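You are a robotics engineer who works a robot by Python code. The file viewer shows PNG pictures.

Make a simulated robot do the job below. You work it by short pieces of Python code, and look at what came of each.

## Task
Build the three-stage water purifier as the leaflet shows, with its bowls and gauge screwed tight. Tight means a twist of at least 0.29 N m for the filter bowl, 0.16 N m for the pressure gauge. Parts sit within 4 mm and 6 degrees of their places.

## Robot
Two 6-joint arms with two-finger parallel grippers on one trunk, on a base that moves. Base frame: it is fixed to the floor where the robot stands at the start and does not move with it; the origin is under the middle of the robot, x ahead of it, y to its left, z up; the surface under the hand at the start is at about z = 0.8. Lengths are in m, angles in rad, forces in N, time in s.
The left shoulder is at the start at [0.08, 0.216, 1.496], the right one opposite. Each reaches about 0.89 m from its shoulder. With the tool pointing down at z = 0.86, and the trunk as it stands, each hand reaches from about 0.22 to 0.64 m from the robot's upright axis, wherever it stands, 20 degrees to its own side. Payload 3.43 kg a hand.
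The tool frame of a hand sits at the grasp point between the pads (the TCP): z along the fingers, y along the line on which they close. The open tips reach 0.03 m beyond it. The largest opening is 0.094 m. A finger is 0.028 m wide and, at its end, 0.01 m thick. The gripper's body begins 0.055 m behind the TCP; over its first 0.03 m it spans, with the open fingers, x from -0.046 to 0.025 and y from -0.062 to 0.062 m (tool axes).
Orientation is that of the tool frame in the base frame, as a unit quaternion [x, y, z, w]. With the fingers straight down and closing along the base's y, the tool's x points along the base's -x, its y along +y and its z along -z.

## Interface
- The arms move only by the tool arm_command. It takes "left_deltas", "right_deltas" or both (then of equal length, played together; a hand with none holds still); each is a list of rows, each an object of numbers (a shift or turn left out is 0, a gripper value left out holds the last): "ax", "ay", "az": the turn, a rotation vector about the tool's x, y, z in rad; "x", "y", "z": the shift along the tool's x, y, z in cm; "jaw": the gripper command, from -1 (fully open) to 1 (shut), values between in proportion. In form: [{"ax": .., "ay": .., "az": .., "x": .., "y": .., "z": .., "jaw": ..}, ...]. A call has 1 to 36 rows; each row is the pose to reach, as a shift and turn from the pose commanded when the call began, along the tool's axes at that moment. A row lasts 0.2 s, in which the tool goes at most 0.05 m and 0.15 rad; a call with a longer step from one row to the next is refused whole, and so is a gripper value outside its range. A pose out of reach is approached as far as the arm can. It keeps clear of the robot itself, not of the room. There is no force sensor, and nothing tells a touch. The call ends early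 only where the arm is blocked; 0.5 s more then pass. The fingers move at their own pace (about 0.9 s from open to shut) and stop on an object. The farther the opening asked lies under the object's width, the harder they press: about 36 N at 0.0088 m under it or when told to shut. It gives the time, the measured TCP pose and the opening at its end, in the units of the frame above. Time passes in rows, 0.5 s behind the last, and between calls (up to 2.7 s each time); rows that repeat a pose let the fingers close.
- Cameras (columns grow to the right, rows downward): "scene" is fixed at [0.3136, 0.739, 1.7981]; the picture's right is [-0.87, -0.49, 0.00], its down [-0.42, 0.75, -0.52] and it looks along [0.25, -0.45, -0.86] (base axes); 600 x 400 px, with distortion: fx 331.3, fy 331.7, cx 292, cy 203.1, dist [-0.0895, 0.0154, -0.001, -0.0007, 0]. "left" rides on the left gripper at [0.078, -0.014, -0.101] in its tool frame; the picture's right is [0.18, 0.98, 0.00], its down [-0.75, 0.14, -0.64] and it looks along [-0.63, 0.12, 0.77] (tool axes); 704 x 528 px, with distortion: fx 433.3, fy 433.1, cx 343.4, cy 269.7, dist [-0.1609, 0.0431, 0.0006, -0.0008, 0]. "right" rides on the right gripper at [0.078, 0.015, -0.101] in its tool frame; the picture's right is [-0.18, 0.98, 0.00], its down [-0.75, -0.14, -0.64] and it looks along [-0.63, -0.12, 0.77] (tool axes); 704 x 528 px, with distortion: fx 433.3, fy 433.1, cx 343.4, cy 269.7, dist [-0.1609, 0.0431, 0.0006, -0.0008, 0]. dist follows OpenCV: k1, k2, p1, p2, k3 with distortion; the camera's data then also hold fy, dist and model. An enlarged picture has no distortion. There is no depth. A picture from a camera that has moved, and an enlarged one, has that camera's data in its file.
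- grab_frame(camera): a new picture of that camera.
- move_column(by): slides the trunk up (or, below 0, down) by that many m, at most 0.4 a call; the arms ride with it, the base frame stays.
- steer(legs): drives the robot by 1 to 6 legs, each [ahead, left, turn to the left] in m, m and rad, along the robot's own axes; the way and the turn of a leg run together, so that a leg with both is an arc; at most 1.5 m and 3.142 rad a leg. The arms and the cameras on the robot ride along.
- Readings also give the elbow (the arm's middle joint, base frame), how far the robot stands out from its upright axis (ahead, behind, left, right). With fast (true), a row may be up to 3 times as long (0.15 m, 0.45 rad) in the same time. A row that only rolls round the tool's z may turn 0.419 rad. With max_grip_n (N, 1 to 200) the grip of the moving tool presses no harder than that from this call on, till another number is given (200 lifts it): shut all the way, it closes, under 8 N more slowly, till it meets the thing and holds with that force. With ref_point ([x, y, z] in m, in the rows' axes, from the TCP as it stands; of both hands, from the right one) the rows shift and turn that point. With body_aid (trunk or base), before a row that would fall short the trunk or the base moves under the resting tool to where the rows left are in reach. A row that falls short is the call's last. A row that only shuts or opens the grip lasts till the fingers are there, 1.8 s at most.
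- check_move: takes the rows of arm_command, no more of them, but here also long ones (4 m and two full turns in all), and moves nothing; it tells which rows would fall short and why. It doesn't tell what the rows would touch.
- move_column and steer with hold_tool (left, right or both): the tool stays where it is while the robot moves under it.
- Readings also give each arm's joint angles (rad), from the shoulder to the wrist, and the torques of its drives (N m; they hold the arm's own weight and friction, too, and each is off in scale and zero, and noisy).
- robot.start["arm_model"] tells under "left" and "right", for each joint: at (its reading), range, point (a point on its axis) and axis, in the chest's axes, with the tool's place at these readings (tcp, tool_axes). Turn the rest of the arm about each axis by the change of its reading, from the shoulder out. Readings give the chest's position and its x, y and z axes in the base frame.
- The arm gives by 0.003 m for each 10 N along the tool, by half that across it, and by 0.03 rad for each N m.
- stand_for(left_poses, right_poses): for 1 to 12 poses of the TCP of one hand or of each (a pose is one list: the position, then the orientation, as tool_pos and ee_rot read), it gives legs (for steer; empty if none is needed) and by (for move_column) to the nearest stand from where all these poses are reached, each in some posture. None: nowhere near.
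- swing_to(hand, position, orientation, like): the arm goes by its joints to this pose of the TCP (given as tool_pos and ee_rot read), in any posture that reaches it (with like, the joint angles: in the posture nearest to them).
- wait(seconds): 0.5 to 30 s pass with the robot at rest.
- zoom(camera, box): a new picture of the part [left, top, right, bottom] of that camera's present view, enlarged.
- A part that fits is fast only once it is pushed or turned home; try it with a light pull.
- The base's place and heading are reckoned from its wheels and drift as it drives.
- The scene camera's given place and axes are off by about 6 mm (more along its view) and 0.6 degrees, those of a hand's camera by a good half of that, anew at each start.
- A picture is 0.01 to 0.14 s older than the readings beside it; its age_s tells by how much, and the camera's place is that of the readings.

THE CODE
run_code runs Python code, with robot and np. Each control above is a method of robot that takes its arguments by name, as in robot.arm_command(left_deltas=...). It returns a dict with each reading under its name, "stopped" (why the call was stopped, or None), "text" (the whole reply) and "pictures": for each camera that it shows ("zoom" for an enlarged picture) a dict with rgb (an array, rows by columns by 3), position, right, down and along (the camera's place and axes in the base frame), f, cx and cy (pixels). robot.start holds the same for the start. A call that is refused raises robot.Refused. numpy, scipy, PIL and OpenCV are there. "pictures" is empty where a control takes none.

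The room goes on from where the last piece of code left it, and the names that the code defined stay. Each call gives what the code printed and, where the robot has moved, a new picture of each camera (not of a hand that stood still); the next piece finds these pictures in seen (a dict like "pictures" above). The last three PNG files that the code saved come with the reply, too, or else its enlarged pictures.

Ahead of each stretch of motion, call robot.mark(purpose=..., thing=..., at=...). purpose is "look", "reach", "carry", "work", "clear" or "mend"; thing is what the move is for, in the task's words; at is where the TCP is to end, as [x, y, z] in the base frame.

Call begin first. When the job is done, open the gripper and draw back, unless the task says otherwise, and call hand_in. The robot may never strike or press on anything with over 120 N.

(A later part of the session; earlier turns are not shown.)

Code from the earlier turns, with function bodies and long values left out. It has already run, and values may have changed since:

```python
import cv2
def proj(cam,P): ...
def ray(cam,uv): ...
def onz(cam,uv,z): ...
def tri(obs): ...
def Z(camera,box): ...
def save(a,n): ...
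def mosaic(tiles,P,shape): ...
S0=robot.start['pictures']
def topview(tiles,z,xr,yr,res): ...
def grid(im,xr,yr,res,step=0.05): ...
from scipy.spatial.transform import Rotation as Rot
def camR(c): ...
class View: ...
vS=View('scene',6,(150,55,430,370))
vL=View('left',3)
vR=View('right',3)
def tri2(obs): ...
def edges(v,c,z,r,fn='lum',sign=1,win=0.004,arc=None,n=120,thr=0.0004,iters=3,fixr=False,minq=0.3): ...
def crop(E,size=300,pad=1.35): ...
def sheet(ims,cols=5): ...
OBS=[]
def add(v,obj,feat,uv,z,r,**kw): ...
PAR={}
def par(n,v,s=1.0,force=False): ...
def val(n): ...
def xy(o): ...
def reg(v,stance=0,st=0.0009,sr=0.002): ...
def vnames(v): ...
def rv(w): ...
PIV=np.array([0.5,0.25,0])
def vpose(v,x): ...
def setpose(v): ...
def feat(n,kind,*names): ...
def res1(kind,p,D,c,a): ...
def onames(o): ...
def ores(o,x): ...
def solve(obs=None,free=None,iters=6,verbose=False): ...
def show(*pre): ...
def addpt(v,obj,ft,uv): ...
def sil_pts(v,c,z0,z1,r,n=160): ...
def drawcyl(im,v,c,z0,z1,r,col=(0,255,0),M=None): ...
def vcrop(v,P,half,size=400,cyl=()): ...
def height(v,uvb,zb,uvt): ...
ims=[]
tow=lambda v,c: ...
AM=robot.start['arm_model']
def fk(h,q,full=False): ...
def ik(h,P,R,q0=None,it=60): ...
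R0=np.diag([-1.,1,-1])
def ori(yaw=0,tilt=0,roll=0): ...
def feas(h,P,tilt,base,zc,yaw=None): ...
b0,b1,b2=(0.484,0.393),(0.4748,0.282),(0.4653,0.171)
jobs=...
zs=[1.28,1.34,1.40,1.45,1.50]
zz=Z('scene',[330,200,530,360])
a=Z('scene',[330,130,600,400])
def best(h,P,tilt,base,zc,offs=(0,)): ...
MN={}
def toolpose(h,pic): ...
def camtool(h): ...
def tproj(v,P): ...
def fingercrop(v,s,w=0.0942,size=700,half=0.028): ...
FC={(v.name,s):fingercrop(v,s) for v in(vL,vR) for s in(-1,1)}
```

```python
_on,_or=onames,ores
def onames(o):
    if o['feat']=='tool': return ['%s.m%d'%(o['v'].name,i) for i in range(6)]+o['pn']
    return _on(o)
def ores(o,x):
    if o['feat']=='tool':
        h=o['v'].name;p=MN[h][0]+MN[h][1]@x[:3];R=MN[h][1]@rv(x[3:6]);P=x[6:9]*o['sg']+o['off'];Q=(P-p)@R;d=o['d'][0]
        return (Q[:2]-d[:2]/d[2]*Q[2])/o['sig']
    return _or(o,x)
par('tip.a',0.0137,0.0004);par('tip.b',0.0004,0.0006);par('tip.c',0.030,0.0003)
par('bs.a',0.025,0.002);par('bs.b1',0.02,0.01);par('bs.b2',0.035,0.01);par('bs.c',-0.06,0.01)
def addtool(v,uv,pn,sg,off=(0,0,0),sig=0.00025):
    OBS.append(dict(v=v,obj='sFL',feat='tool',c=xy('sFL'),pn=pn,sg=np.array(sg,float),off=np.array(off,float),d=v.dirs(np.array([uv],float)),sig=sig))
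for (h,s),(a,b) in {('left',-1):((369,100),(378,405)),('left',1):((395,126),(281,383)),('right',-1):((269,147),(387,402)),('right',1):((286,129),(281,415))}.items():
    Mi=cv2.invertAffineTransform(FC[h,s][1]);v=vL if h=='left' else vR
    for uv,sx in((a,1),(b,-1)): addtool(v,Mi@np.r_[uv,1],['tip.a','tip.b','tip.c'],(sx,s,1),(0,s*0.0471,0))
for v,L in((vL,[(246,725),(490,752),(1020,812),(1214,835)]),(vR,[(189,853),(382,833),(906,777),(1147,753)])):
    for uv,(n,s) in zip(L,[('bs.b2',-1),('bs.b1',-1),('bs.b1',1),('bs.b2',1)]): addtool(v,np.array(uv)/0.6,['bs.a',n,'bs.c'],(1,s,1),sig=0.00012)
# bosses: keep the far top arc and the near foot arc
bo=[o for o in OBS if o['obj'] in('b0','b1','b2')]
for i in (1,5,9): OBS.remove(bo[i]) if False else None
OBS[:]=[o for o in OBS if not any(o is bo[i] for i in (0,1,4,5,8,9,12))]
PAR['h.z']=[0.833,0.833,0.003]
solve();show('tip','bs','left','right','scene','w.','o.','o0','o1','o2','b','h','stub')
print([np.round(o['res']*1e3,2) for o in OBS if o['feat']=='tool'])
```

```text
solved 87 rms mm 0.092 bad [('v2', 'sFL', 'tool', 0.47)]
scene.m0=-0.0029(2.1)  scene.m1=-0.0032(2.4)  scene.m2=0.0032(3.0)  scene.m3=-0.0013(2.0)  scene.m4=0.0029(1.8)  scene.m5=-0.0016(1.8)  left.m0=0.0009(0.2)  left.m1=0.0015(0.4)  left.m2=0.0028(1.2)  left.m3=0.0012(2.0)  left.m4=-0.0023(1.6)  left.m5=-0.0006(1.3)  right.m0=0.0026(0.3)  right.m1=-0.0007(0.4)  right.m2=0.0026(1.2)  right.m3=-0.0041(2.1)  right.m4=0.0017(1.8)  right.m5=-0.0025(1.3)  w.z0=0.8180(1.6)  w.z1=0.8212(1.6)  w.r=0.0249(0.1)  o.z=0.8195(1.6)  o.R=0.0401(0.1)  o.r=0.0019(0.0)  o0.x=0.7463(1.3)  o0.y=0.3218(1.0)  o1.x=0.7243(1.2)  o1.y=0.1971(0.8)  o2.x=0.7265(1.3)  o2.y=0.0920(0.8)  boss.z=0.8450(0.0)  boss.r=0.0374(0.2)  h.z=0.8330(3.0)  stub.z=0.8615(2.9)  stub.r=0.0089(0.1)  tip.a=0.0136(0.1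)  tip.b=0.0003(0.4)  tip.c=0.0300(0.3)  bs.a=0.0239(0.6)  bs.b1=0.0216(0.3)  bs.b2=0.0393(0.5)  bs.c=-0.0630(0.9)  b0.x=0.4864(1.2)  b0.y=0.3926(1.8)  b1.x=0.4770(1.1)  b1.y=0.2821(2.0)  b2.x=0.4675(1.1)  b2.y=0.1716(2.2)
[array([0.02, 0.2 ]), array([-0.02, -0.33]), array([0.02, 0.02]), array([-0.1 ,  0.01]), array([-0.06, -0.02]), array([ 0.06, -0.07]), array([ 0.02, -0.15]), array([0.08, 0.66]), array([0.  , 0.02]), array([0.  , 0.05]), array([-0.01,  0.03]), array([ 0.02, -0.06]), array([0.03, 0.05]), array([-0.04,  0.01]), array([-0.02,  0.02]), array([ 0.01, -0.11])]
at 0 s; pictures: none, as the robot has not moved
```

```python
from scipy.spatial.transform import Slerp
H2=('left','right')
CMD={h:list(toolpose(h,S0[h])) for h in H2}   # in the robot's reckoned frame
for h in H2: CMD[h][1]=R0.copy()
JAW={h:-1.0 for h in H2}; STANCE=0; LAST=robot.start; LOG=[]
def stx(): return [val('st%d.%d'%(STANCE,i)) for i in range(3)]
def b2w(P,R=None):
    x=stx();Rz=rv([0,0,x[2]]);Q=PIV+Rz@(np.asarray(P,float)-PIV)+[x[0],x[1],0];return Q if R is None else (Q,Rz@R)
def w2b(P,R=None):
    x=stx();Rz=rv([0,0,-x[2]]);Q=PIV+Rz@(np.asarray(P,float)-[x[0],x[1],0]-PIV);return Q if R is None else (Q,Rz@R)
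def jaw(w): return float(np.clip(1-w/0.0471,-1,1))
def rvec(R): return Rot.from_matrix(R).as_rotvec()
def meas(h):
    return toolpose(h,robot.grab_frame(camera=h)['pictures'][h])
def report(r,hs=H2):
    print('t %.1f stopped %s chest'%(r['t'],r['stopped']),np.array(r['chest position']))
    for h in hs:
        P,R=meas(h);Pr=np.array(r[h+'_tool_pos']);Rr=Rot.from_quat(r[h+'_ee_rot']).as_matrix()
        print(' ',h,'cam-pose',P,'-cmd mm',np.round((P-CMD[h][0])*1e3,1),'mrad',np.round(rvec(R@CMD[h][1].T)*1e3,1),'| read-cam',np.round((Pr-P)*1e3,1),np.round(rvec(Rr@R.T)*1e3,1),'w',r[h+'_gripper_width'])
        print('     q',np.array(r[h+'_joint angles']),'tau',np.array(r[h+'_joint torques']))
robot.mark(purpose='reach',thing='O-rings',at=[0.683,0.43,0.995])
r=robot.steer(legs=[[0.12,0.13,0]]);print(r['text'])
r=robot.move_column(by=-0.085);LAST=r
for h in H2: CMD[h][0]=CMD[h][0]+[0.12,0.13,-0.085]
report(r)
```

```text
t: 2.4
left_tool_pos: [0.6807, 0.4372, 1.0789]
left_ee_rot: [-0.006, 1.0, 0.0, -0.002]
left_gripper_width: 0.0942
left_joint angles: [0.173, 0.438, 0.0, 1.573, 0.0, -2.011, -0.173]
left_joint torques: [0.74, 18.57, 0.14, 5.93, -0.07, -0.14, -0.03]
left_elbow: [0.3807, 0.3821, 1.1824]
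right_tool_pos: [0.7369, -0.0364, 1.1017]
right_ee_rot: [-0.006, 1.0, 0.0, 0.0]
right_gripper_width: 0.0941
right_joint angles: [-0.075, 0.579, 0.0, 1.407, 0.0, -1.988, 0.075]
right_joint torques: [-0.04, 22.11, -0.7, 7.81, 0.05, -0.02, -0.06]
right_elbow: [0.4311, -0.0672, 1.2133]
trunk travel left (down, up): [-0.827, 0.013]
robot x, y, heading: [0.1219, 0.1302, 0.007]
stands out: [0.661, 0.41, 0.379, 0.378]
chest position: [0.1205, 0.1316, 1.4955]
chest axes: [[0.9999, 0.0125, -0.0014], [-0.0125, 0.9999, -0.0012], [0.0014, 0.0012, 1.0]]
t 4.0 stopped None chest [0.1207 0.1294 1.4103]
  left cam-pose [0.6822 0.4358 0.9964] -cmd mm [-2.4  5.5  1.4] mrad [ 1.8 -2.6 12.7] | read-cam [-2.9  1.  -1.6] [-1.8  4.6 -0.7] w 0.0942
     q [ 0.173  0.44   0.     1.573  0.    -2.012 -0.173] tau [ 0.37 16.77  0.4   5.76 -0.24  0.11 -0.02]
  right cam-pose [ 0.7352 -0.0379  1.0173] -cmd mm [1.9 5.8 0.2] mrad [-0.8  1.1 13.2] | read-cam [ 0.5 -0.2  0.1] [ 0.8 -3.1 -1.2] w 0.0941
     q [-0.075  0.579  0.     1.408  0.    -1.99   0.075] tau [-0.08 21.04 -0.3   7.66  0.12  0.14 -0.13]
at 4 s; pictures: scene, right, left
```

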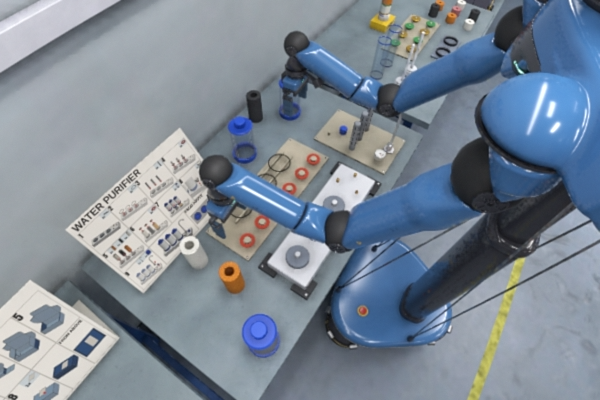

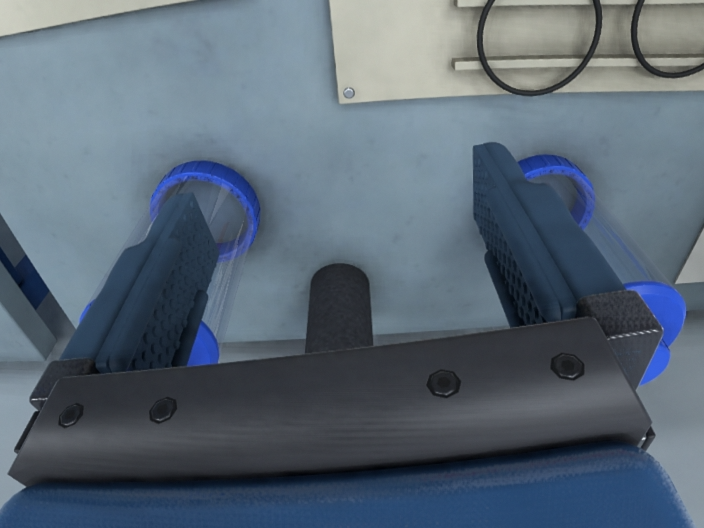

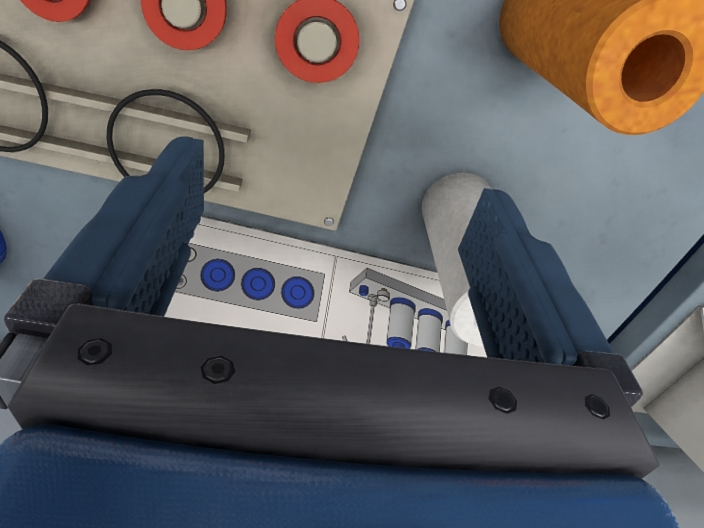

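```python
Rz=rv([0,0,0.0128])
for h in H2: CMD[h]=[Rz@(CMD[h][0]-[0.12,0.13,0])+[0.1207,0.1303,0],Rz@R0]
BASE=np.array([0.1207,0.1303,0.0128]);ZC=1.4105
STANCE=1
def look(name,k=None,region=None):
    v=View(name,k or (6 if name=='scene' else 2),region or ((150,55,430,370) if name=='scene' else (0,0,704,400)));reg(v,STANCE);return v
def obs(v,obj,ft,z,r,c=None,quiet=False,nmin=20,**kw):
    c=xy(obj) if c is None else c
    m=v.proj(np.r_[c[:2],z])
    e=edges(v,c,z,r,**kw)
    if e is None or e['n']<nmin: print(' ',v.name,obj,ft,'none');return
    e.update(obj=obj,feat=ft);OBS.append(e);ims.append(crop(e,250))
    if not quiet: print(' ',v.name,obj,ft,'d mm',np.round((e['c']-c[:2])*1e3,1),'r %.4f n %d rms %.2f'%(e['r'],e['n'],e['rms']*1e3))
    return e
def obs_w(v,o,**kw): return obs(v,o,'wout',(val('w.z0')+val('w.z1'))/2,0.0255,fn='red',**kw)
def obs_o(v,o,**kw):
    obs(v,o,'oout',val('o.z'),0.0422,sign=-1,**kw);obs(v,o,'oin',val('o.z'),0.038,sign=1,**kw)
vS1=look('scene');vL1=look('left');vR1=look('right')
ims=[]
for o in('w0','w1','w2'):obs_w(vL1,o,win=0.006)
for o in('o0','o1'):obs_o(vL1,o,win=0.006)
for o in('o2','o1'):obs_o(vR1,o,win=0.006)
for o in('w3','w4','w5'):obs_w(vS1,o)
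obs_o(vS1,'o2')
save(sheet(ims,8),'a.png');save(vS1.im[:1200,500:],'b.png')
solve();show('st1','left','right','scene','w.','o.','o0','o1','o2','b0','b1','b2')
```

```text
left w0 wout d mm [4.  1.6] r 0.0254 n 120 rms 0.07
  left w1 wout d mm [3.9 1.1] r 0.0256 n 76 rms 0.08
  left w2 wout d mm [2.9 0.6] r 0.0266 n 40 rms 0.08
  left o0 oout d mm [4.4 1.4] r 0.0423 n 89 rms 0.12
  left o0 oin d mm [4.3 1.6] r 0.0381 n 85 rms 0.13
  left o1 oout d mm [4.4 0.9] r 0.0426 n 54 rms 0.13
  left o1 oin d mm [4.8 1.2] r 0.0378 n 54 rms 0.13
  right o2 oout d mm [1.6 3.3] r 0.0421 n 86 rms 0.06
  right o2 oin d mm [1.6 3.1] r 0.0379 n 88 rms 0.06
  right o1 oout d mm [0.8 3.4] r 0.0426 n 46 rms 0.06
  right o1 oin d mm [1.9 2.7] r 0.0374 n 49 rms 0.08
  scene w3 wout d mm [ 0.1 -0.4] r 0.0253 n 73 rms 0.18
  scene w4 wout d mm [ 0.2 -0.2] r 0.0255 n 88 rms 0.23
  scene w5 wout d mm [ 0.3 -0.3] r 0.0256 n 82 rms 0.24
  scene o2 oout d mm [ 0.1 -0. ] r 0.0422 n 120 rms 0.17
  scene o2 oin d mm [0.1 0. ] r 0.0379 n 115 rms 0.21
solved 102 rms mm 0.090 bad [('v2', 'sFL', 'tool', 0.43)]
scene.m0=-0.0031(1.9)  scene.m1=-0.0038(2.0)  scene.m2=0.0052(2.4)  scene.m3=-0.0012(1.7)  scene.m4=0.0033(1.6)  scene.m5=-0.0013(1.7)  left.m0=0.0010(0.2)  left.m1=0.0015(0.4)  left.m2=0.0030(1.2)  left.m3=0.0015(1.7)  left.m4=-0.0029(1.4)  left.m5=-0.0003(1.2)  right.m0=0.0026(0.3)  right.m1=-0.0008(0.4)  right.m2=0.0028(1.2)  right.m3=-0.0043(1.9)  right.m4=0.0017(1.6)  right.m5=-0.0021(1.2)  w.z0=0.8188(1.4)  w.z1=0.8218(1.4)  w.r=0.0249(0.1)  o.z=0.8203(1.4)  o.R=0.0400(0.1)  o.r=0.0019(0.0)  o0.x=0.7459(1.2)  o0.y=0.3212(0.9)  o1.x=0.7239(1.2)  o1.y=0.1968(0.8)  o2.x=0.7261(1.2)  o2.y=0.0919(0.8)  b0.x=0.4867(1.1)  b0.y=0.3917(1.6)  b1.x=0.4773(1.1)  b1.y=0.2813(1.8)  b2.x=0.4678(1.0)  b2.y=0.1710(2.1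)  st1.0=-0.0030(1.1)  st1.1=-0.0024(1.1)  st1.2=-0.0015(2.1)
at 4 s; pictures: a.png, b.png
```

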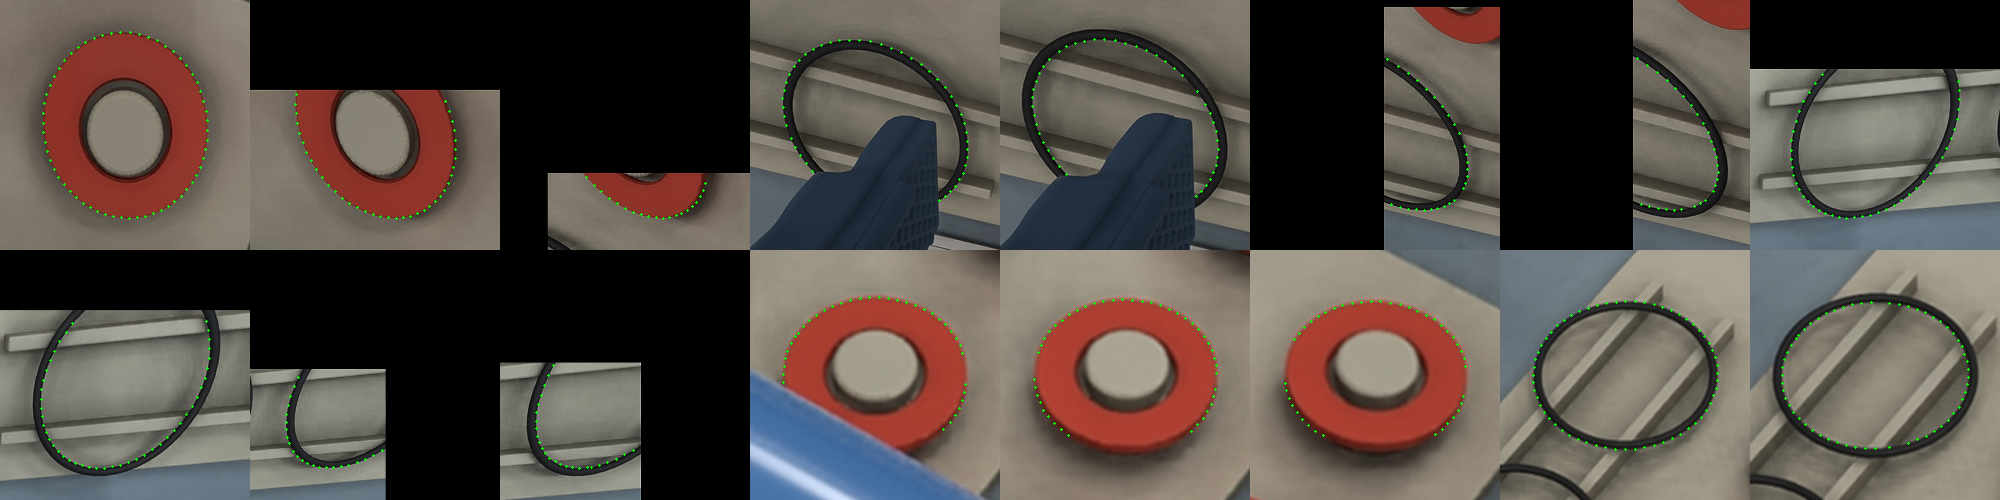

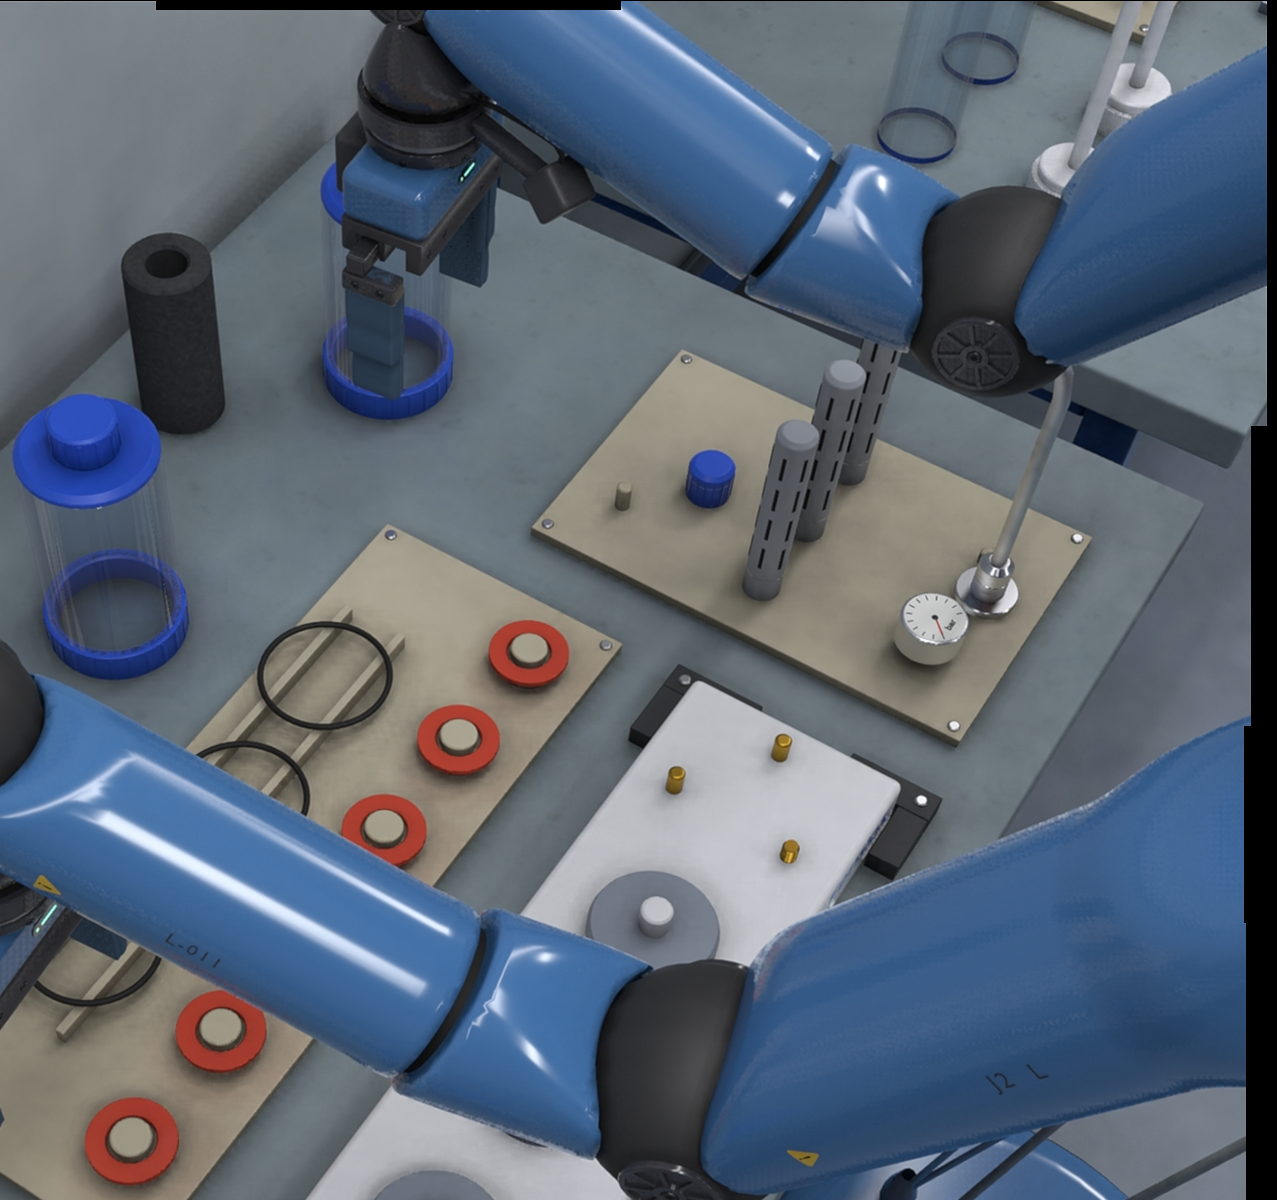

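```python
save(sheet([vS.top(xy('o0'),0.8184,0.07,420),vS.top(xy('o1'),0.8184,0.07,420),vS1.top(xy('o2'),0.8184,0.07,420)]).astype(np.uint8),'a.png')
ims=[]
for v,uv in[(vS1,(891,535)),(vS1,(1105.5,646)),(vS1,(1047.5,524)),(vS1,(1454,726))]:pass
addpt(vS1,'sBR','scr',(891,535));addpt(vS1,'sFR','scr',(1105.5,646));addpt(vS1,'tBL','scr',(1047.5,524));addpt(vS1,'tFL','scr',(1454,726));addpt(vS1,'fBR','fix',(1185,679.5));addpt(vS1,'fFR','fix',(1421,800))
# cartridges: top rim and foot
par('tab.z',0.802,0.002);par('c.z',0.921,0.01);par('c.r',0.028,0.003);par('c.ri',0.0145,0.003)
feat('cbot','circ','tab.z','c.r');par('c.zc',0.919,0.01);feat('ctop','circ','c.zc','c.r')
for v,o,uv,fn,sg in[(vS,'orange',(521,1329),'yel',1),(vS,'white',(277,1171),'lum',1),(vS,'black',(667,262),'lum',-1),(vL,'orange',np.array((1322,485))/.6,'yel',1)]:
    c=v.onz(np.array(uv,float),0.921)[:2];t=tow(v,c)
    obs(v,o,'ctop',0.920,0.028,c=c,fn=fn,sign=sg,arc=(t+180,80));obs(v,o,'cbot',0.802,0.028,c=c,fn=fn,sign=sg,arc=(t,70),win=0.005)
c=xy('orange') if 'orange.x' in PAR else OBS[-1]['c'];t=tow(vL1,c)
obs(vL1,'orange','ctop',0.920,0.028,c=c,fn='yel',arc=(t+180,80));obs(vL1,'orange','cbot',0.802,0.028,c=c,fn='yel',arc=(t,70),win=0.005)
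solve();show('tab','c.','orange','white','black','scr','fix')
save(sheet(ims,5),'b.png')
for n,b,zb,t in [('bowlL',(727,1755),0.802,(698,1686)),('bowlM',(617,625),0.802,(583,420)),('bowlR',(889,368),0.802,(888,157)),('tube3',(1349,472),0.806,(1390,315)),('tube2',(1305,528),0.806,(1345,373)),('tube1',(1262,586),0.806,(1298,434)),('cap',(1209,490),0.806,(1212,466)),('gauge',(1420,650),0.806,(1435,617)),('tap',(1486,594),0.808,(1565,385)),('spT',(1174,787),0.835,(1177,772)),('spG',(1288,858),0.835,(1291,845)),('spC',(1280,754),0.835,(1283,740))]:
    print(n,*height(vS,b,zb,t))
```

```text
scene orange ctop d mm [ 0.7 -0. ] r 0.0289 n 120 rms 0.03
  scene orange cbot d mm [-0.4  0.9] r 0.0287 n 120 rms 0.04
  scene white ctop d mm [0.  0.3] r 0.0294 n 97 rms 0.17
  scene white cbot d mm [-1.2  1. ] r 0.0285 n 111 rms 0.10
  scene black ctop d mm [0.8 0.4] r 0.0288 n 118 rms 0.15
  scene black cbot d mm [-3.9  5.1] r 0.0265 n 101 rms 0.25
  left orange ctop d mm [2.4 1.4] r 0.0287 n 120 rms 0.12
  left orange cbot d mm [ 0.9 -1.9] r 0.0287 n 120 rms 0.04
  left orange ctop d mm [0.5 2.5] r 0.0292 n 65 rms 0.04
  left orange cbot d mm [0.4 0.7] r 0.0288 n 76 rms 0.03
solved 121 rms mm 0.136 bad [('v2', 'sFL', 'tool', 0.42)]
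scr.z=0.8075(1.3)  fix.z=0.8151(1.6)  tab.z=0.8008(1.2)  c.z=0.9210(0.0)  c.r=0.0287(0.1)  c.ri=0.0145(0.0)  c.zc=0.9224(1.1)  orange.x=0.6159(1.1)  orange.y=0.5508(1.2)  white.x=0.7612(1.2)  white.y=0.5428(1.2)  black.x=0.9373(1.4)  black.y=-0.0772(1.1)
bowlL [0.4553 0.6484 0.802 ] 0.974999999999981 2.461220880114003
bowlM [0.8691 0.1098 0.802 ] 0.9809999999999803 3.673109604932795
bowlR [ 0.8295 -0.1756  0.802 ] 0.9769999999999808 0.8225403058684487
tube3 [ 0.5104 -0.2377  0.806 ] 0.9415999999999851 2.822032893124867
tube2 [ 0.5167 -0.1773  0.806 ] 0.9419999999999851 0.5850645276967881
tube1 [ 0.5214 -0.1179  0.806 ] 0.9415999999999851 1.0130834865976408
cap [ 0.5858 -0.177   0.806 ] 0.8281999999999976 1.6861254034185846
gauge [ 0.413  -0.1185  0.806 ] 0.8393999999999964 2.8568474209017336
tap [ 0.3925 -0.1804  0.808 ] 0.9877999999999802 2.8488429415487557
spT [0.499  0.0731 0.835 ] 0.8501999999999983 0.20806380391441376
spG [0.4208 0.0861 0.835 ] 0.8483999999999985 1.074306944075715
spC [0.4541 0.0208 0.835 ] 0.8487999999999984 0.9800475909253457
at 4 s; pictures: a.png, b.png
```

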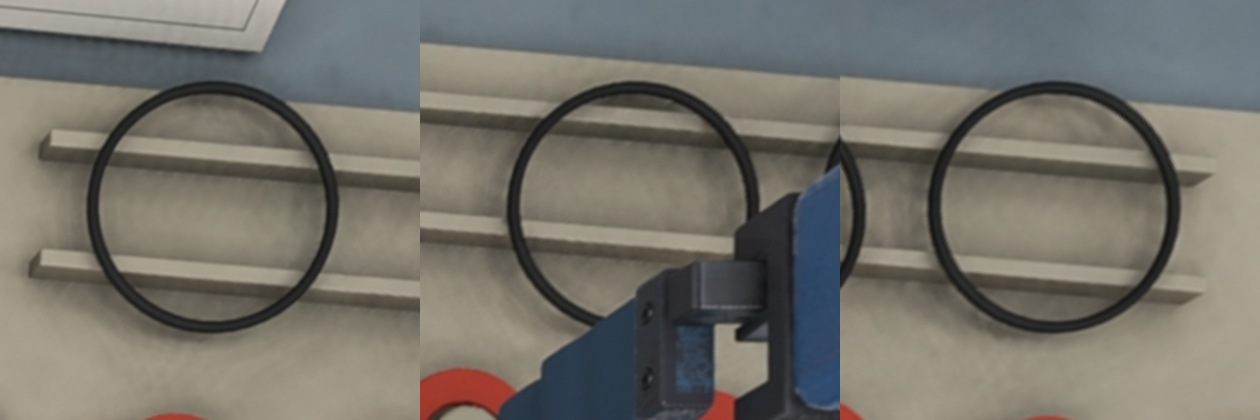

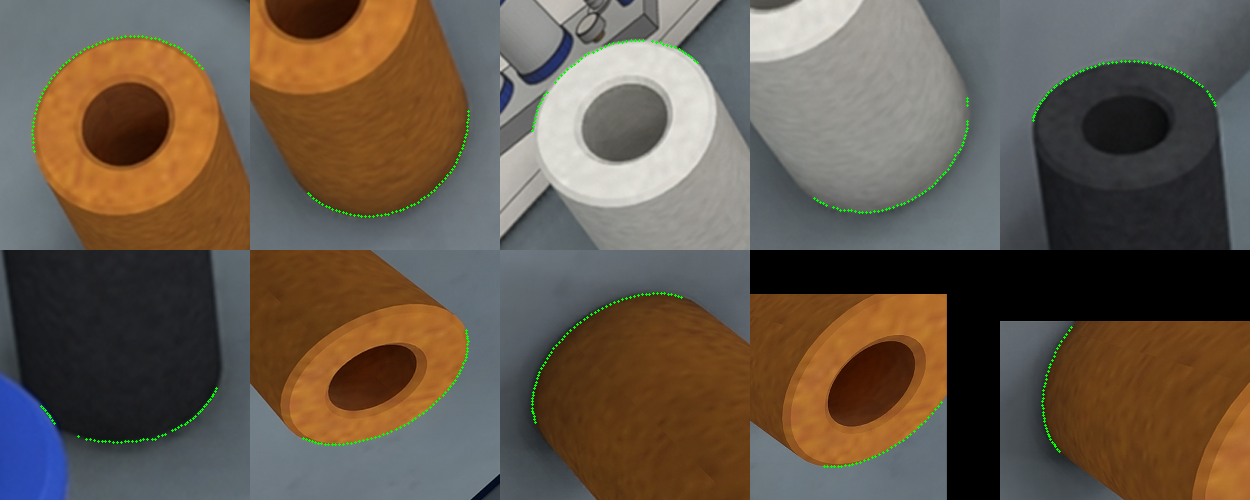

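```python
OBS[:]=[o for o in OBS if not(o['obj']=='black' and o['feat']=='cbot')]
def plan(start,wps,acc=0.014):
    """wps: dicts P,R,(v m/row),(blend),(jaw at start of leg). returns function n->list of (P,R,jaw), and natural row count"""
    pts=[dict(P=np.array(start[0]),R=start[1])]+wps;S=[];V=[];J=[];U=[];j=start[2]
    L=[max(np.linalg.norm(b['P']-a['P']),0.31*np.linalg.norm(rvec(b['R']@a['R'].T)),1e-6) for a,b in zip(pts,pts[1:])]
    cum=np.r_[0,np.cumsum(L)];s=np.linspace(0,cum[-1],max(int(cum[-1]/0.0005),20))
    q=[Rot.from_matrix(p['R']).as_quat() for p in pts]
    for i in range(1,len(q)):
        if q[i]@q[i-1]<0:q[i]=-q[i]
    def at(x):
        i=min(np.searchsorted(cum,x,'right')-1,len(L)-1);t=(x-cum[i])/L[i];om=np.arccos(np.clip(q[i]@q[i+1],-1,1))
        qq=q[i] if om<1e-6 else (np.sin((1-t)*om)*q[i]+np.sin(t*om)*q[i+1])/np.sin(om)
        return np.r_[pts[i]['P']*(1-t)+pts[i+1]['P']*t,qq],i
    X=[];I=[]
    for x in s:
        y,i=at(x)
        for k in range(1,len(pts)-1):
            b=min(pts[k].get('blend',0.03),L[k-1]*(0.5 if k>1 else .9),L[k]*(0.5 if k<len(L)-1 else .9))
            if abs(x-cum[k])<b:
                t=(x-cum[k]+b)/(2*b);y=(1-t)**2*at(cum[k]-b)[0]+2*t*(1-t)*at(cum[k])[0]+t*t*at(cum[k]+b)[0]
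        X.append(y);I.append(i)
    X=np.array(X);X[:,3:]/=np.linalg.norm(X[:,3:],axis=1)[:,None]
    ds=np.maximum(np.maximum(np.linalg.norm(np.diff(X[:,:3],axis=0),axis=1),0.31*2*np.linalg.norm(np.diff(X[:,3:],axis=0),axis=1)),1e-9)
    v=np.array([wps[i].get('v',0.042) for i in I]);v[0]=min(v[0],0.003);v[-1]=min(v[-1],0.002)
    for k in range(1,len(v)):v[k]=min(v[k],np.sqrt(v[k-1]**2+2*acc*ds[k-1]))
    for k in range(len(v)-2,-1,-1):v[k]=min(v[k],np.sqrt(v[k+1]**2+2*acc*0.7*ds[k]))
    T=np.r_[0,np.cumsum(2*ds/(v[1:]+v[:-1]))]
    js=[]
    for w in wps:j=w.get('jaw',j);js.append(j)
    n=max(int(np.ceil(T[-1])),1);out=[]
    for t in np.linspace(0,T[-1],n+1)[1:]:
        y=np.array([np.interp(t,T,X[:,c]) for c in range(7)]);k=min(np.searchsorted(T,t),len(I)-1)
        out.append((y[:3],Rot.from_quat(y[3:]).as_matrix(),js[I[k]]))
    return out
def rows_of(h,path):
    P0,Q0=CMD[h];out=[]
    for P,R,j in path:
        d=Q0.T@(P-P0)*100;a=rvec(Q0.T@R);out.append(dict(x=float(d[0]),y=float(d[1]),z=float(d[2]),ax=float(a[0]),ay=float(a[1]),az=float(a[2]),jaw=float(j)))
    return out
# clearance model (world frame): name -> (x,y,r,z0,z1)
WORLD={'bowlL':(0.455,0.648,0.047,0.8,0.98),'bowlM':(0.869,0.11,0.047,0.8,0.98),'bowlR':(0.8295,-0.1756,0.047,0.8,0.98),'orange':(0.616,0.551,0.029,0.8,0.924),'white':(0.761,0.543,0.029,0.8,0.924),'black':(0.937,-0.077,0.029,0.8,0.924),
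 't0':(0.5214,-0.118,0.012,0.8,0.943),'t1':(0.5165,-0.1775,0.012,0.8,0.943),'t2':(0.511,-0.2375,0.012,0.8,0.943),'cap':(0.586,-0.177,0.014,0.8,0.83),'gauge':(0.413,-0.1185,0.022,0.8,0.842),'tap':(0.3925,-0.1804,0.008,0.8,1.01),'tapArch':(0.435,-0.184,0.05,0.96,1.035),
 'spT':(0.499,0.073,0.005,0.8,0.852),'spG':(0.421,0.086,0.005,0.8,0.85),'spC':(0.454,0.021,0.005,0.8,0.85)}
for b in('b0','b1','b2'):WORLD[b]=(*xy(b),0.0375,0.8,0.848);WORLD['stub'+b[1]]=(*xy(b),0.009,0.8,0.865)
for i in range(6):WORLD['w%d'%i]=(*xy('w%d'%i),0.025,0.8,0.826)
HELD={h:None for h in H2}
def boxpts(x,y,z,st=0.008):
    g=[np.linspace(a,b,max(2,int(abs(b-a)/st)+1)) for a,b in(x,y,z)];P=np.stack(np.meshgrid(*g,indexing='ij'),-1).reshape(-1,3)
    return P[np.any([(P[:,i]==g[i][0])|(P[:,i]==g[i][-1]) for i in range(3)],0)]
BODY=np.vstack([boxpts((-.046,.025),(-.062,.062),(-.085,-.055)),boxpts((-.05,.03),(-.05,.05),(-.135,-.085))])
def handpts(h,w):
    F=[boxpts((-.014,.014),(s*w/2,s*(w/2+.010)),(0.008,.03),0.005) for s in(-1,1)]+[boxpts((-.016,.016),(s*w/2,s*(w/2+.02)),(-.055,0.008)) for s in(-1,1)]
    cam=MN[h][0]+boxpts((-.02,.02),(-.02,.02),(-.04,.004))@MN[h][1].T
    return dict(finger=np.vstack(F),body=BODY,cam=cam)
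HA=np.radians(-4.9);HC=np.array([0.4718,0.2215])
def dists(P):
    out={}
    for n,(x,y,r,z0,z1) in WORLD.items():
        a=np.hypot(P[:,0]-x,P[:,1]-y)-r;b=np.maximum(P[:,2]-z1,z0-P[:,2]);out[n]=(np.hypot(np.maximum(a,0),np.maximum(b,0))+np.minimum(np.maximum(a,b),0))
    Q=(P[:,:2]-HC)@rv([0,0,HA])[:2,:2];d=np.c_[abs(Q)-[0.069,0.231],P[:,2]-0.836];out['housing']=np.linalg.norm(np.maximum(d,0),axis=1)+np.minimum(d.max(1),0)
    out['table']=P[:,2]-0.806
    nl=np.array([-0.88,0.1,0.465]);nl/=np.linalg.norm(nl);out['leaflet']=np.where((P[:,1]>0.28)&(P[:,1]<0.75)&(P[:,2]<1.1),(P-[0.798,0.307,0.802])@nl,9)
    return out
def chest(P,R):
    Rz=rv([0,0,-BASE[2]]);return Rz@(P-[BASE[0],BASE[1],ZC]),Rz@R
def armpts(h,q):
    _,_,pts,_=fk(h,q,True);Rz=rv([0,0,BASE[2]]);pts=pts@Rz.T+[BASE[0],BASE[1],ZC]
    return np.array([b2w(p) for p in np.vstack([np.linspace(pts[1],pts[3],6),np.linspace(pts[3],pts[5],10),np.linspace(pts[5],pts[6],3)])])
def check(paths,lim=0.012,ignore=()):
    A={};ok=True
    for h in H2:
        path=paths.get(h) or [(CMD[h][0],CMD[h][1],JAW[h])];q=np.array(LAST[h+'_joint angles']);res={};mm=(9,0,0);A[h]=[]
        for k,(P,R,j) in enumerate(path):
            q,e,mg=ik(h,*chest(P,R),q0=q,it=20)
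            if e>1e-3:mg[3]=-1
            if mg.min()<mm[0]:mm=(round(float(mg.min()),3),int(mg.argmin()),k)
            Pw,Rw=b2w(P,R);w=max(0.0471*(1-j),HELD[h]['w'] if HELD[h] else 0);parts={n:(p@Rw.T+Pw,0) for n,p in handpts(h,w).items()};parts['arm']=(armpts(h,q),0.056)
            if HELD[h]:parts['held']=(HELD[h]['pts']@Rw.T+Pw,0)
            A[h].append(parts)
            if h in paths:
                for n,(p,r) in parts.items():
                    for o,d in dists(p).items():
                        if o not in ignore and d.min()-r<res.get((n,o),(lim,))[0]:res[n,o]=(d.min()-r,k)
        if h in paths:print(' ',h,len(path),'rows; joint margin',mm,'near:',{'%s-%s'%a:(round(b[0]*1e3,1),b[1]) for a,b in res.items()})
    from scipy.spatial.distance import cdist
    m=(9,)
    for k in range(max(len(A[h]) for h in H2)):
        a,b=[A[h][min(k,len(A[h])-1)] for h in H2]
        for n,(p,r) in a.items():
            for n2,(p2,r2) in b.items():m=min(m,(round(float(cdist(p[::1 if r else 5],p2[::1 if r2 else 5]).min()-r-r2),3),n,n2,k))
    if m[0]<0.06:print('  arms apart',m)
def W(P,R,**kw):
    P,R=w2b(P,R);return dict(P=P,R=R,**kw)
def mk(h,wps,pre=0,post=0,**kw):
    p=plan((CMD[h][0],CMD[h][1],JAW[h]),wps,**kw);return [(CMD[h][0],CMD[h][1],JAW[h])]*pre+p+[p[-1]]*post
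def run(paths,dry=False,ignore=(),quiet=False,**kw):
    global LAST,ZC
    n=max(len(p) for p in paths.values());paths={h:list(p)+[p[-1]]*(n-len(p)) for h,p in paths.items()}
    if not quiet:check(paths,ignore=ignore)
    for a in range(0,n,36):
        args={h+'_deltas':rows_of(h,p[a:a+36]) for h,p in paths.items()}
        if dry:
            print('  check:',robot.check_move(**args)['text'][:400]);return
        r=robot.arm_command(**args,**kw);LAST=r
        for h,p in paths.items():P,R,j=p[a:a+36][-1];CMD[h]=[P.copy(),R.copy()];JAW[h]=j
        LOG.append(r['text'])
        if r['stopped']:print('STOPPED',r['text']);break
    if abs(r['chest position'][2]-ZC)>0.003:ZC=r['chest position'][2]
    if not quiet:report(r,list(paths))
    return r
YAW=-4.9
Pg=np.r_[xy('o0'),val('o.z')+0.026]
p={'left':mk('left',[W(Pg+[0,0,0.07],ori(YAW),blend=0.04),W(Pg+[0,0,0.03],ori(YAW))])}
run(p,dry=True)
robot.mark(purpose='reach',thing='first O-ring',at=w2b(Pg).tolist())
r=run(p);print(r['text'])
```

```text
left 8 rows; joint margin (0.017, 5, 0) near: {}
  check: every row is in reach
  left 8 rows; joint margin (0.017, 5, 0) near: {}
t 6.0 stopped None chest [0.1208 0.1294 1.4103]
  left cam-pose [0.7483 0.3191 0.8763] -cmd mm [-0.1 -4.8 -0.6] mrad [-4.7 -2.2 -2.5] | read-cam [-1.4  0.6  0.3] [0.7 2.4 0.6] w 0.0942
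     q [-0.059  0.595  0.     0.935  0.003 -1.529 -0.04 ] tau [ 0.42 20.08  0.65  6.68 -0.04 -0.16 -0.04]
t: 6.0
left_tool_pos: [0.7469, 0.3197, 0.8766]
left_ee_rot: [0.043, 0.999, -0.002, 0.0]
left_gripper_width: 0.0942
left_joint angles: [-0.059, 0.595, 0.0, 0.935, 0.003, -1.529, -0.04]
left_joint torques: [0.42, 20.08, 0.65, 6.68, -0.04, -0.16, -0.04]
left_elbow: [0.4297, 0.3363, 1.1317]
right_tool_pos: [0.7352, -0.0384, 1.017]
right_ee_rot: [-0.006, 1.0, 0.0, 0.001]
right_gripper_width: 0.0941
right_joint angles: [-0.075, 0.579, 0.0, 1.408, 0.0, -1.988, 0.075]
right_joint torques: [-0.35, 21.77, -0.53, 8.13, 0.11, 0.05, -0.09]
right_elbow: [0.4319, -0.0675, 1.127]
left joints allow a turn about the tool's z of: [2.967, -2.967]
trunk travel left (down, up): [-0.742, 0.098]
robot x, y, heading: [0.1217, 0.13, 0.007]
stands out: [0.676, 0.41, 0.379, 0.378]
chest position: [0.1208, 0.1294, 1.4103]
chest axes: [[0.9999, 0.0122, -0.0003], [-0.0122, 0.9999, 0.0001], [0.0003, -0.0001, 1.0]]
at 6 s; pictures: scene, left
```

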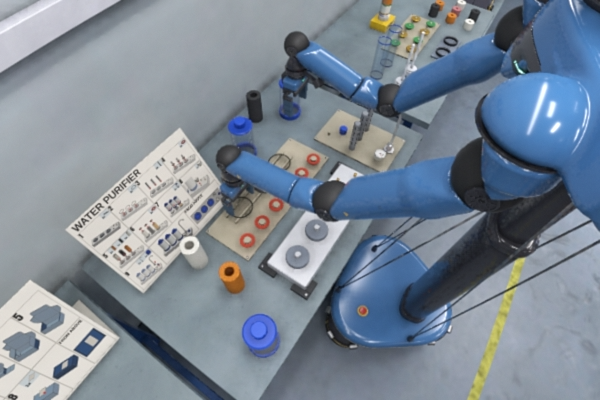

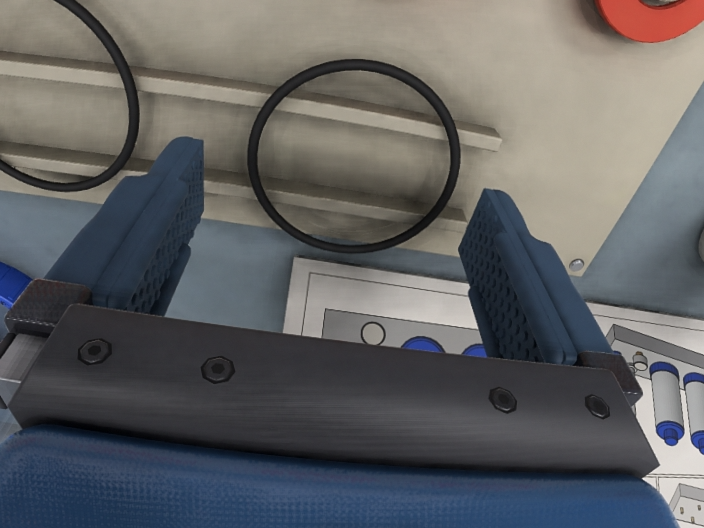

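```python
def truetool(v):
    pc,Rc=camtool(v.name);R=v.R@Rc.T;return v.p-R@pc,R
def verr(v): print('  view err mm/mrad',np.round([val('%s.e%d'%(v.id,i))*1e3 for i in range(6)],1))
ims=[];v=look('left');obs_o(v,'o0');obs_o(v,'o1');obs_w(v,'w0');solve();verr(v);show('st1','o.','o0','left')
P,R=truetool(v);print(P,'ring in tool',R.T@(np.r_[xy('o0'),val('o.z')]-P))
for i in range(3):print(robot.grab_frame(camera='left')['pictures']['left']['position'])
print(seen['left']['position'])
q=np.array(LAST['left_joint angles']);p_,R_=fk('left',q);print(rv([0,0,0.0122])@p_+LAST['chest position'])
save(sheet(ims,5),'a.png')
```

```text
left o0 oout d mm [ 0.9 -0.2] r 0.0422 n 119 rms 0.08
  left o0 oin d mm [ 0.5 -0.3] r 0.0379 n 117 rms 0.08
  left o1 oout d mm [ 0.5 -1.1] r 0.0426 n 63 rms 0.09
  left o1 oin d mm [ 0.9 -0.2] r 0.0376 n 63 rms 0.10
  left w0 wout d mm [-1.3  0.1] r 0.0270 n 36 rms 0.09
solved 127 rms mm 0.092 bad [('v2', 'sFL', 'tool', 0.42)]
  view err mm/mrad [-0.3  0.1 -0.2  0.9  0.5 -0.1]
left.m0=0.0009(0.2)  left.m1=0.0016(0.3)  left.m2=0.0026(1.1)  left.m3=0.0023(1.3)  left.m4=-0.0027(1.3)  left.m5=-0.0001(1.1)  o.z=0.8210(1.1)  o.R=0.0399(0.1)  o.r=0.0019(0.0)  o0.x=0.7452(1.1)  o0.y=0.3210(0.9)  st1.0=-0.0034(1.0)  st1.1=-0.0024(1.0)  st1.2=-0.0015(1.8)
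[0.7446 0.3165 0.8761] ring in tool [-0.0001  0.0048  0.0551]
[0.6691 0.3119 0.9772]
[0.6691 0.3119 0.9772]
[0.6691 0.3119 0.9772]
[0.6691 0.3119 0.9772]
[0.7471 0.3196 0.8764]
at 6 s; pictures: a.png
```

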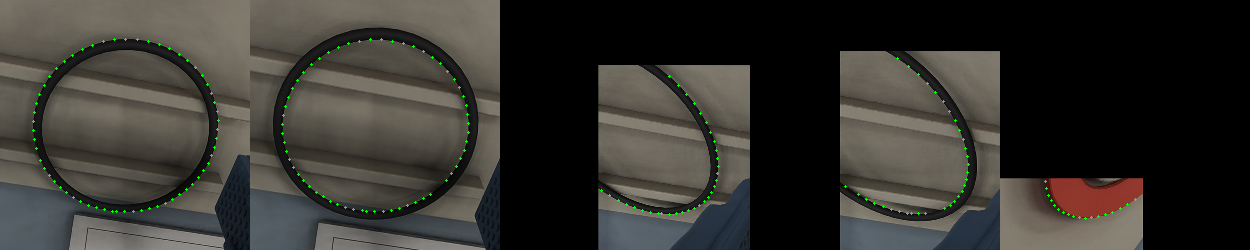

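```python
def Wc(h,v,P,R,**kw):
    """waypoint that takes the tool from where view v shows it to P,R (world)"""
    Pm,Rm=w2b(*truetool(v));P,R=w2b(P,R)
    return dict(P=CMD[h][0]+P-Pm,R=R@Rm.T@CMD[h][1],**kw)
Pg=np.r_[xy('o0'),val('o.z')+0.0255]
p={'left':mk('left',[Wc('left',v,Pg+[0,0,0.017],ori(YAW),blend=0.008,v=0.01),Wc('left',v,Pg,ori(YAW),v=0.01)])}
r=run(p)
ims=[];v=look('left');obs_o(v,'o0');obs_o(v,'o1');solve();verr(v);show('o.','o0','left')
P,R=truetool(v);print(P,'ring in tool',R.T@(np.r_[xy('o0'),val('o.z')]-P));save(v.im,'a.png')
```

```text
Traceback (most recent call last):
  File "code20", line 7, in <module>
    p={'left':mk('left',[Wc('left',v,Pg+[0,0,0.017],ori(YAW),blend=0.008,v=0.01),Wc('left',v,Pg,ori(YAW),v=0.01)])}
                         ~~^^^^^^^^^^^^^^^^^^^^^^^^^^^^^^^^^^^^^^^^^^^^^^^^^^^^^
TypeError: Wc() got multiple values for argument 'v'
at 6 s; pictures: none, as the robot has not moved
```

```python
def Wc(h,view,P,R,**kw):
    Pm,Rm=w2b(*truetool(view));P,R=w2b(P,R)
    return dict(P=CMD[h][0]+P-Pm,R=R@Rm.T@CMD[h][1],**kw)
p={'left':mk('left',[Wc('left',v,Pg+[0,0,0.017],ori(YAW),blend=0.008,v=0.01),Wc('left',v,Pg,ori(YAW),v=0.01)])}
r=run(p)
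ims=[];v=look('left');obs_o(v,'o0');obs_o(v,'o1');solve();verr(v);show('o.','o0','left')
P,R=truetool(v);print(P,'ring in tool',R.T@(np.r_[xy('o0'),val('o.z')]-P));save(v.im,'a.png')
```

```text
left 4 rows; joint margin (0.42, 3, 3) near: {'finger-table': (np.float64(11.1), 3)}
t 7.3 stopped None chest [0.121  0.1295 1.4103]
  left cam-pose [0.7491 0.3274 0.8477] -cmd mm [ 0.1 -1.1  0.4] mrad [-0.4  3.2 -3.5] | read-cam [-2.  -0.2  0.2] [-1.3 -1.  -1.2] w 0.0942
     q [-0.047  0.628  0.     0.787 -0.003 -1.419 -0.051] tau [ 0.53 20.39  0.03  6.17 -0.16 -0.26 -0.14]
  left o0 oout d mm [0.2 0.3] r 0.0419 n 102 rms 0.07
  left o0 oin d mm [-0.4  0.2] r 0.0376 n 111 rms 0.12
  left o1 oout d mm [-0.   0.4] r 0.0423 n 45 rms 0.12
  left o1 oin d mm [0.5 1.1] r 0.0371 n 50 rms 0.12
solved 133 rms mm 0.090 bad [('v2', 'sFL', 'tool', 0.43)]
  view err mm/mrad [-0.2 -0.1  0.3  0.1 -0.9 -1.2]
left.m0=0.0010(0.2)  left.m1=0.0016(0.3)  left.m2=0.0025(1.1)  left.m3=0.0020(1.2)  left.m4=-0.0028(1.2)  left.m5=-0.0001(1.1)  o.z=0.8209(1.1)  o.R=0.0399(0.1)  o.r=0.0019(0.0)  o0.x=0.7453(1.1)  o0.y=0.3211(0.9)
[0.7457 0.3244 0.8481] ring in tool [-0.     -0.0034  0.0272]
at 7 s; pictures: scene, left, a.png
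```

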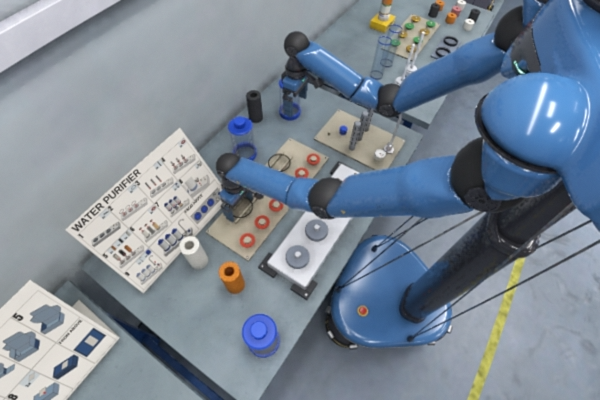

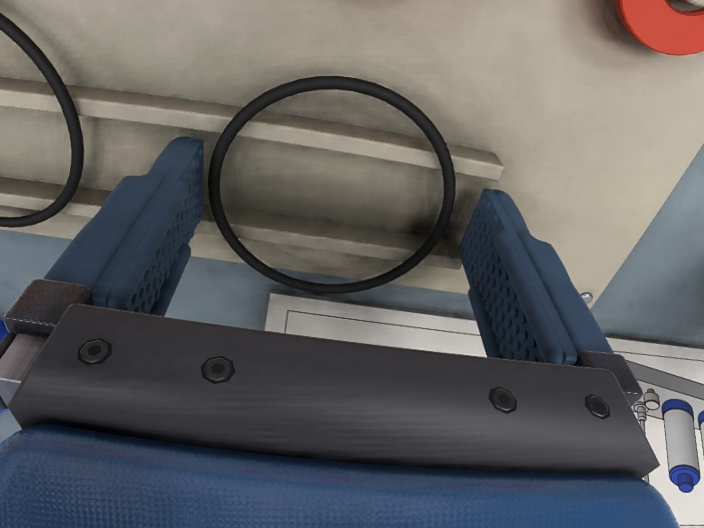

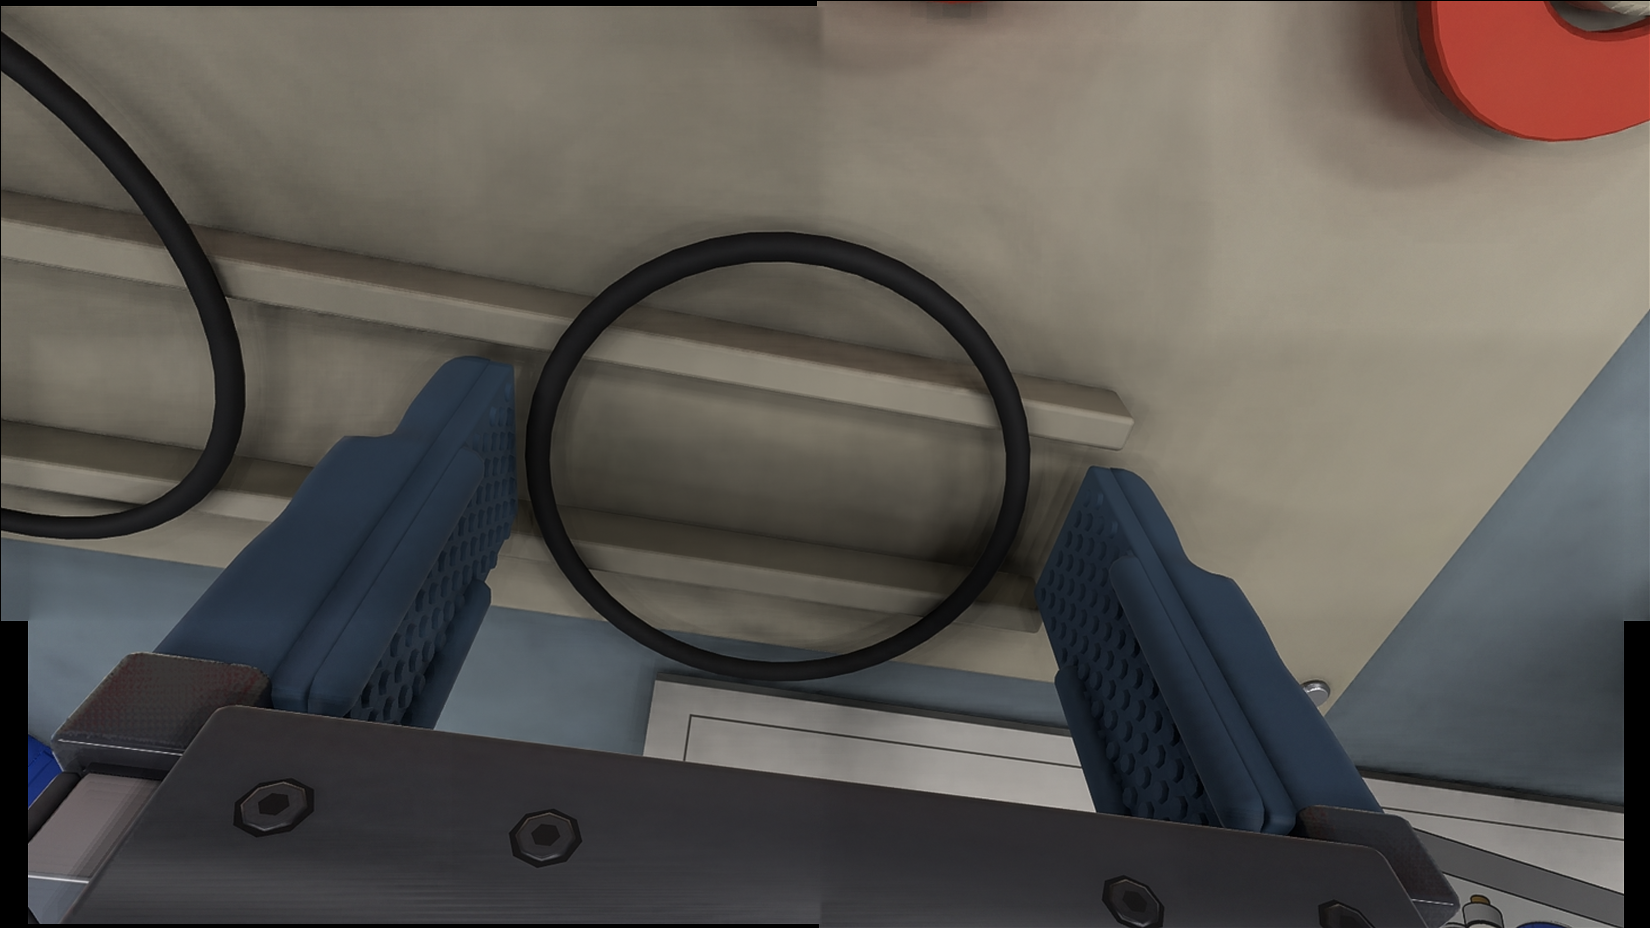

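```python
h='left'
P1=CMD[h][0]+[0,-0.0015,-0.0015]
r=run({h:[(P1,CMD[h][1],JAW[h]),(P1,CMD[h][1],jaw(0.080)),(P1,CMD[h][1],jaw(0.080))]})
def inhand(v,fts,c,z):
    pass
v=look('left');ims=[]
for ft,r_,sg in(('oout',0.042,-1),('oin',0.038,1)):
    e=edges(v,xy('o0'),val('o.z'),r_,sign=sg,win=0.005);print(e['c']-xy('o0'),e['r'],e['n'],e['rms'])
P,R=truetool(v);print(P,'ring in tool',R.T@(np.r_[e['c'],val('o.z')]-P));save(v.im,'a.png')
```

```text
left 3 rows; joint margin (0.411, 3, 2) near: {'finger-table': (np.float64(9.6), 0)}
t 8.3 stopped None chest [0.1209 0.1296 1.4103]
  left cam-pose [0.7496 0.3241 0.8465] -cmd mm [ 0.7 -2.9  0.6] mrad [-0.2  1.7 -5.1] | read-cam [-2.3  1.6 -0.2] [-1.5  0.5  0.4] w 0.083
     q [-0.051  0.632  0.     0.777 -0.003 -1.41  -0.045] tau [ 1.23 21.32  0.31  6.26 -0.18  0.01 -0.06]
[0.0027 0.0006] 0.042774844293780985 96 0.00020455430255594557
[0.002  0.0005] 0.03830488091588917 112 0.00016300855855367366
[0.7464 0.3213 0.8465] ring in tool [-0.0011  0.0003  0.0256]
at 8 s; pictures: scene, left, a.png
```

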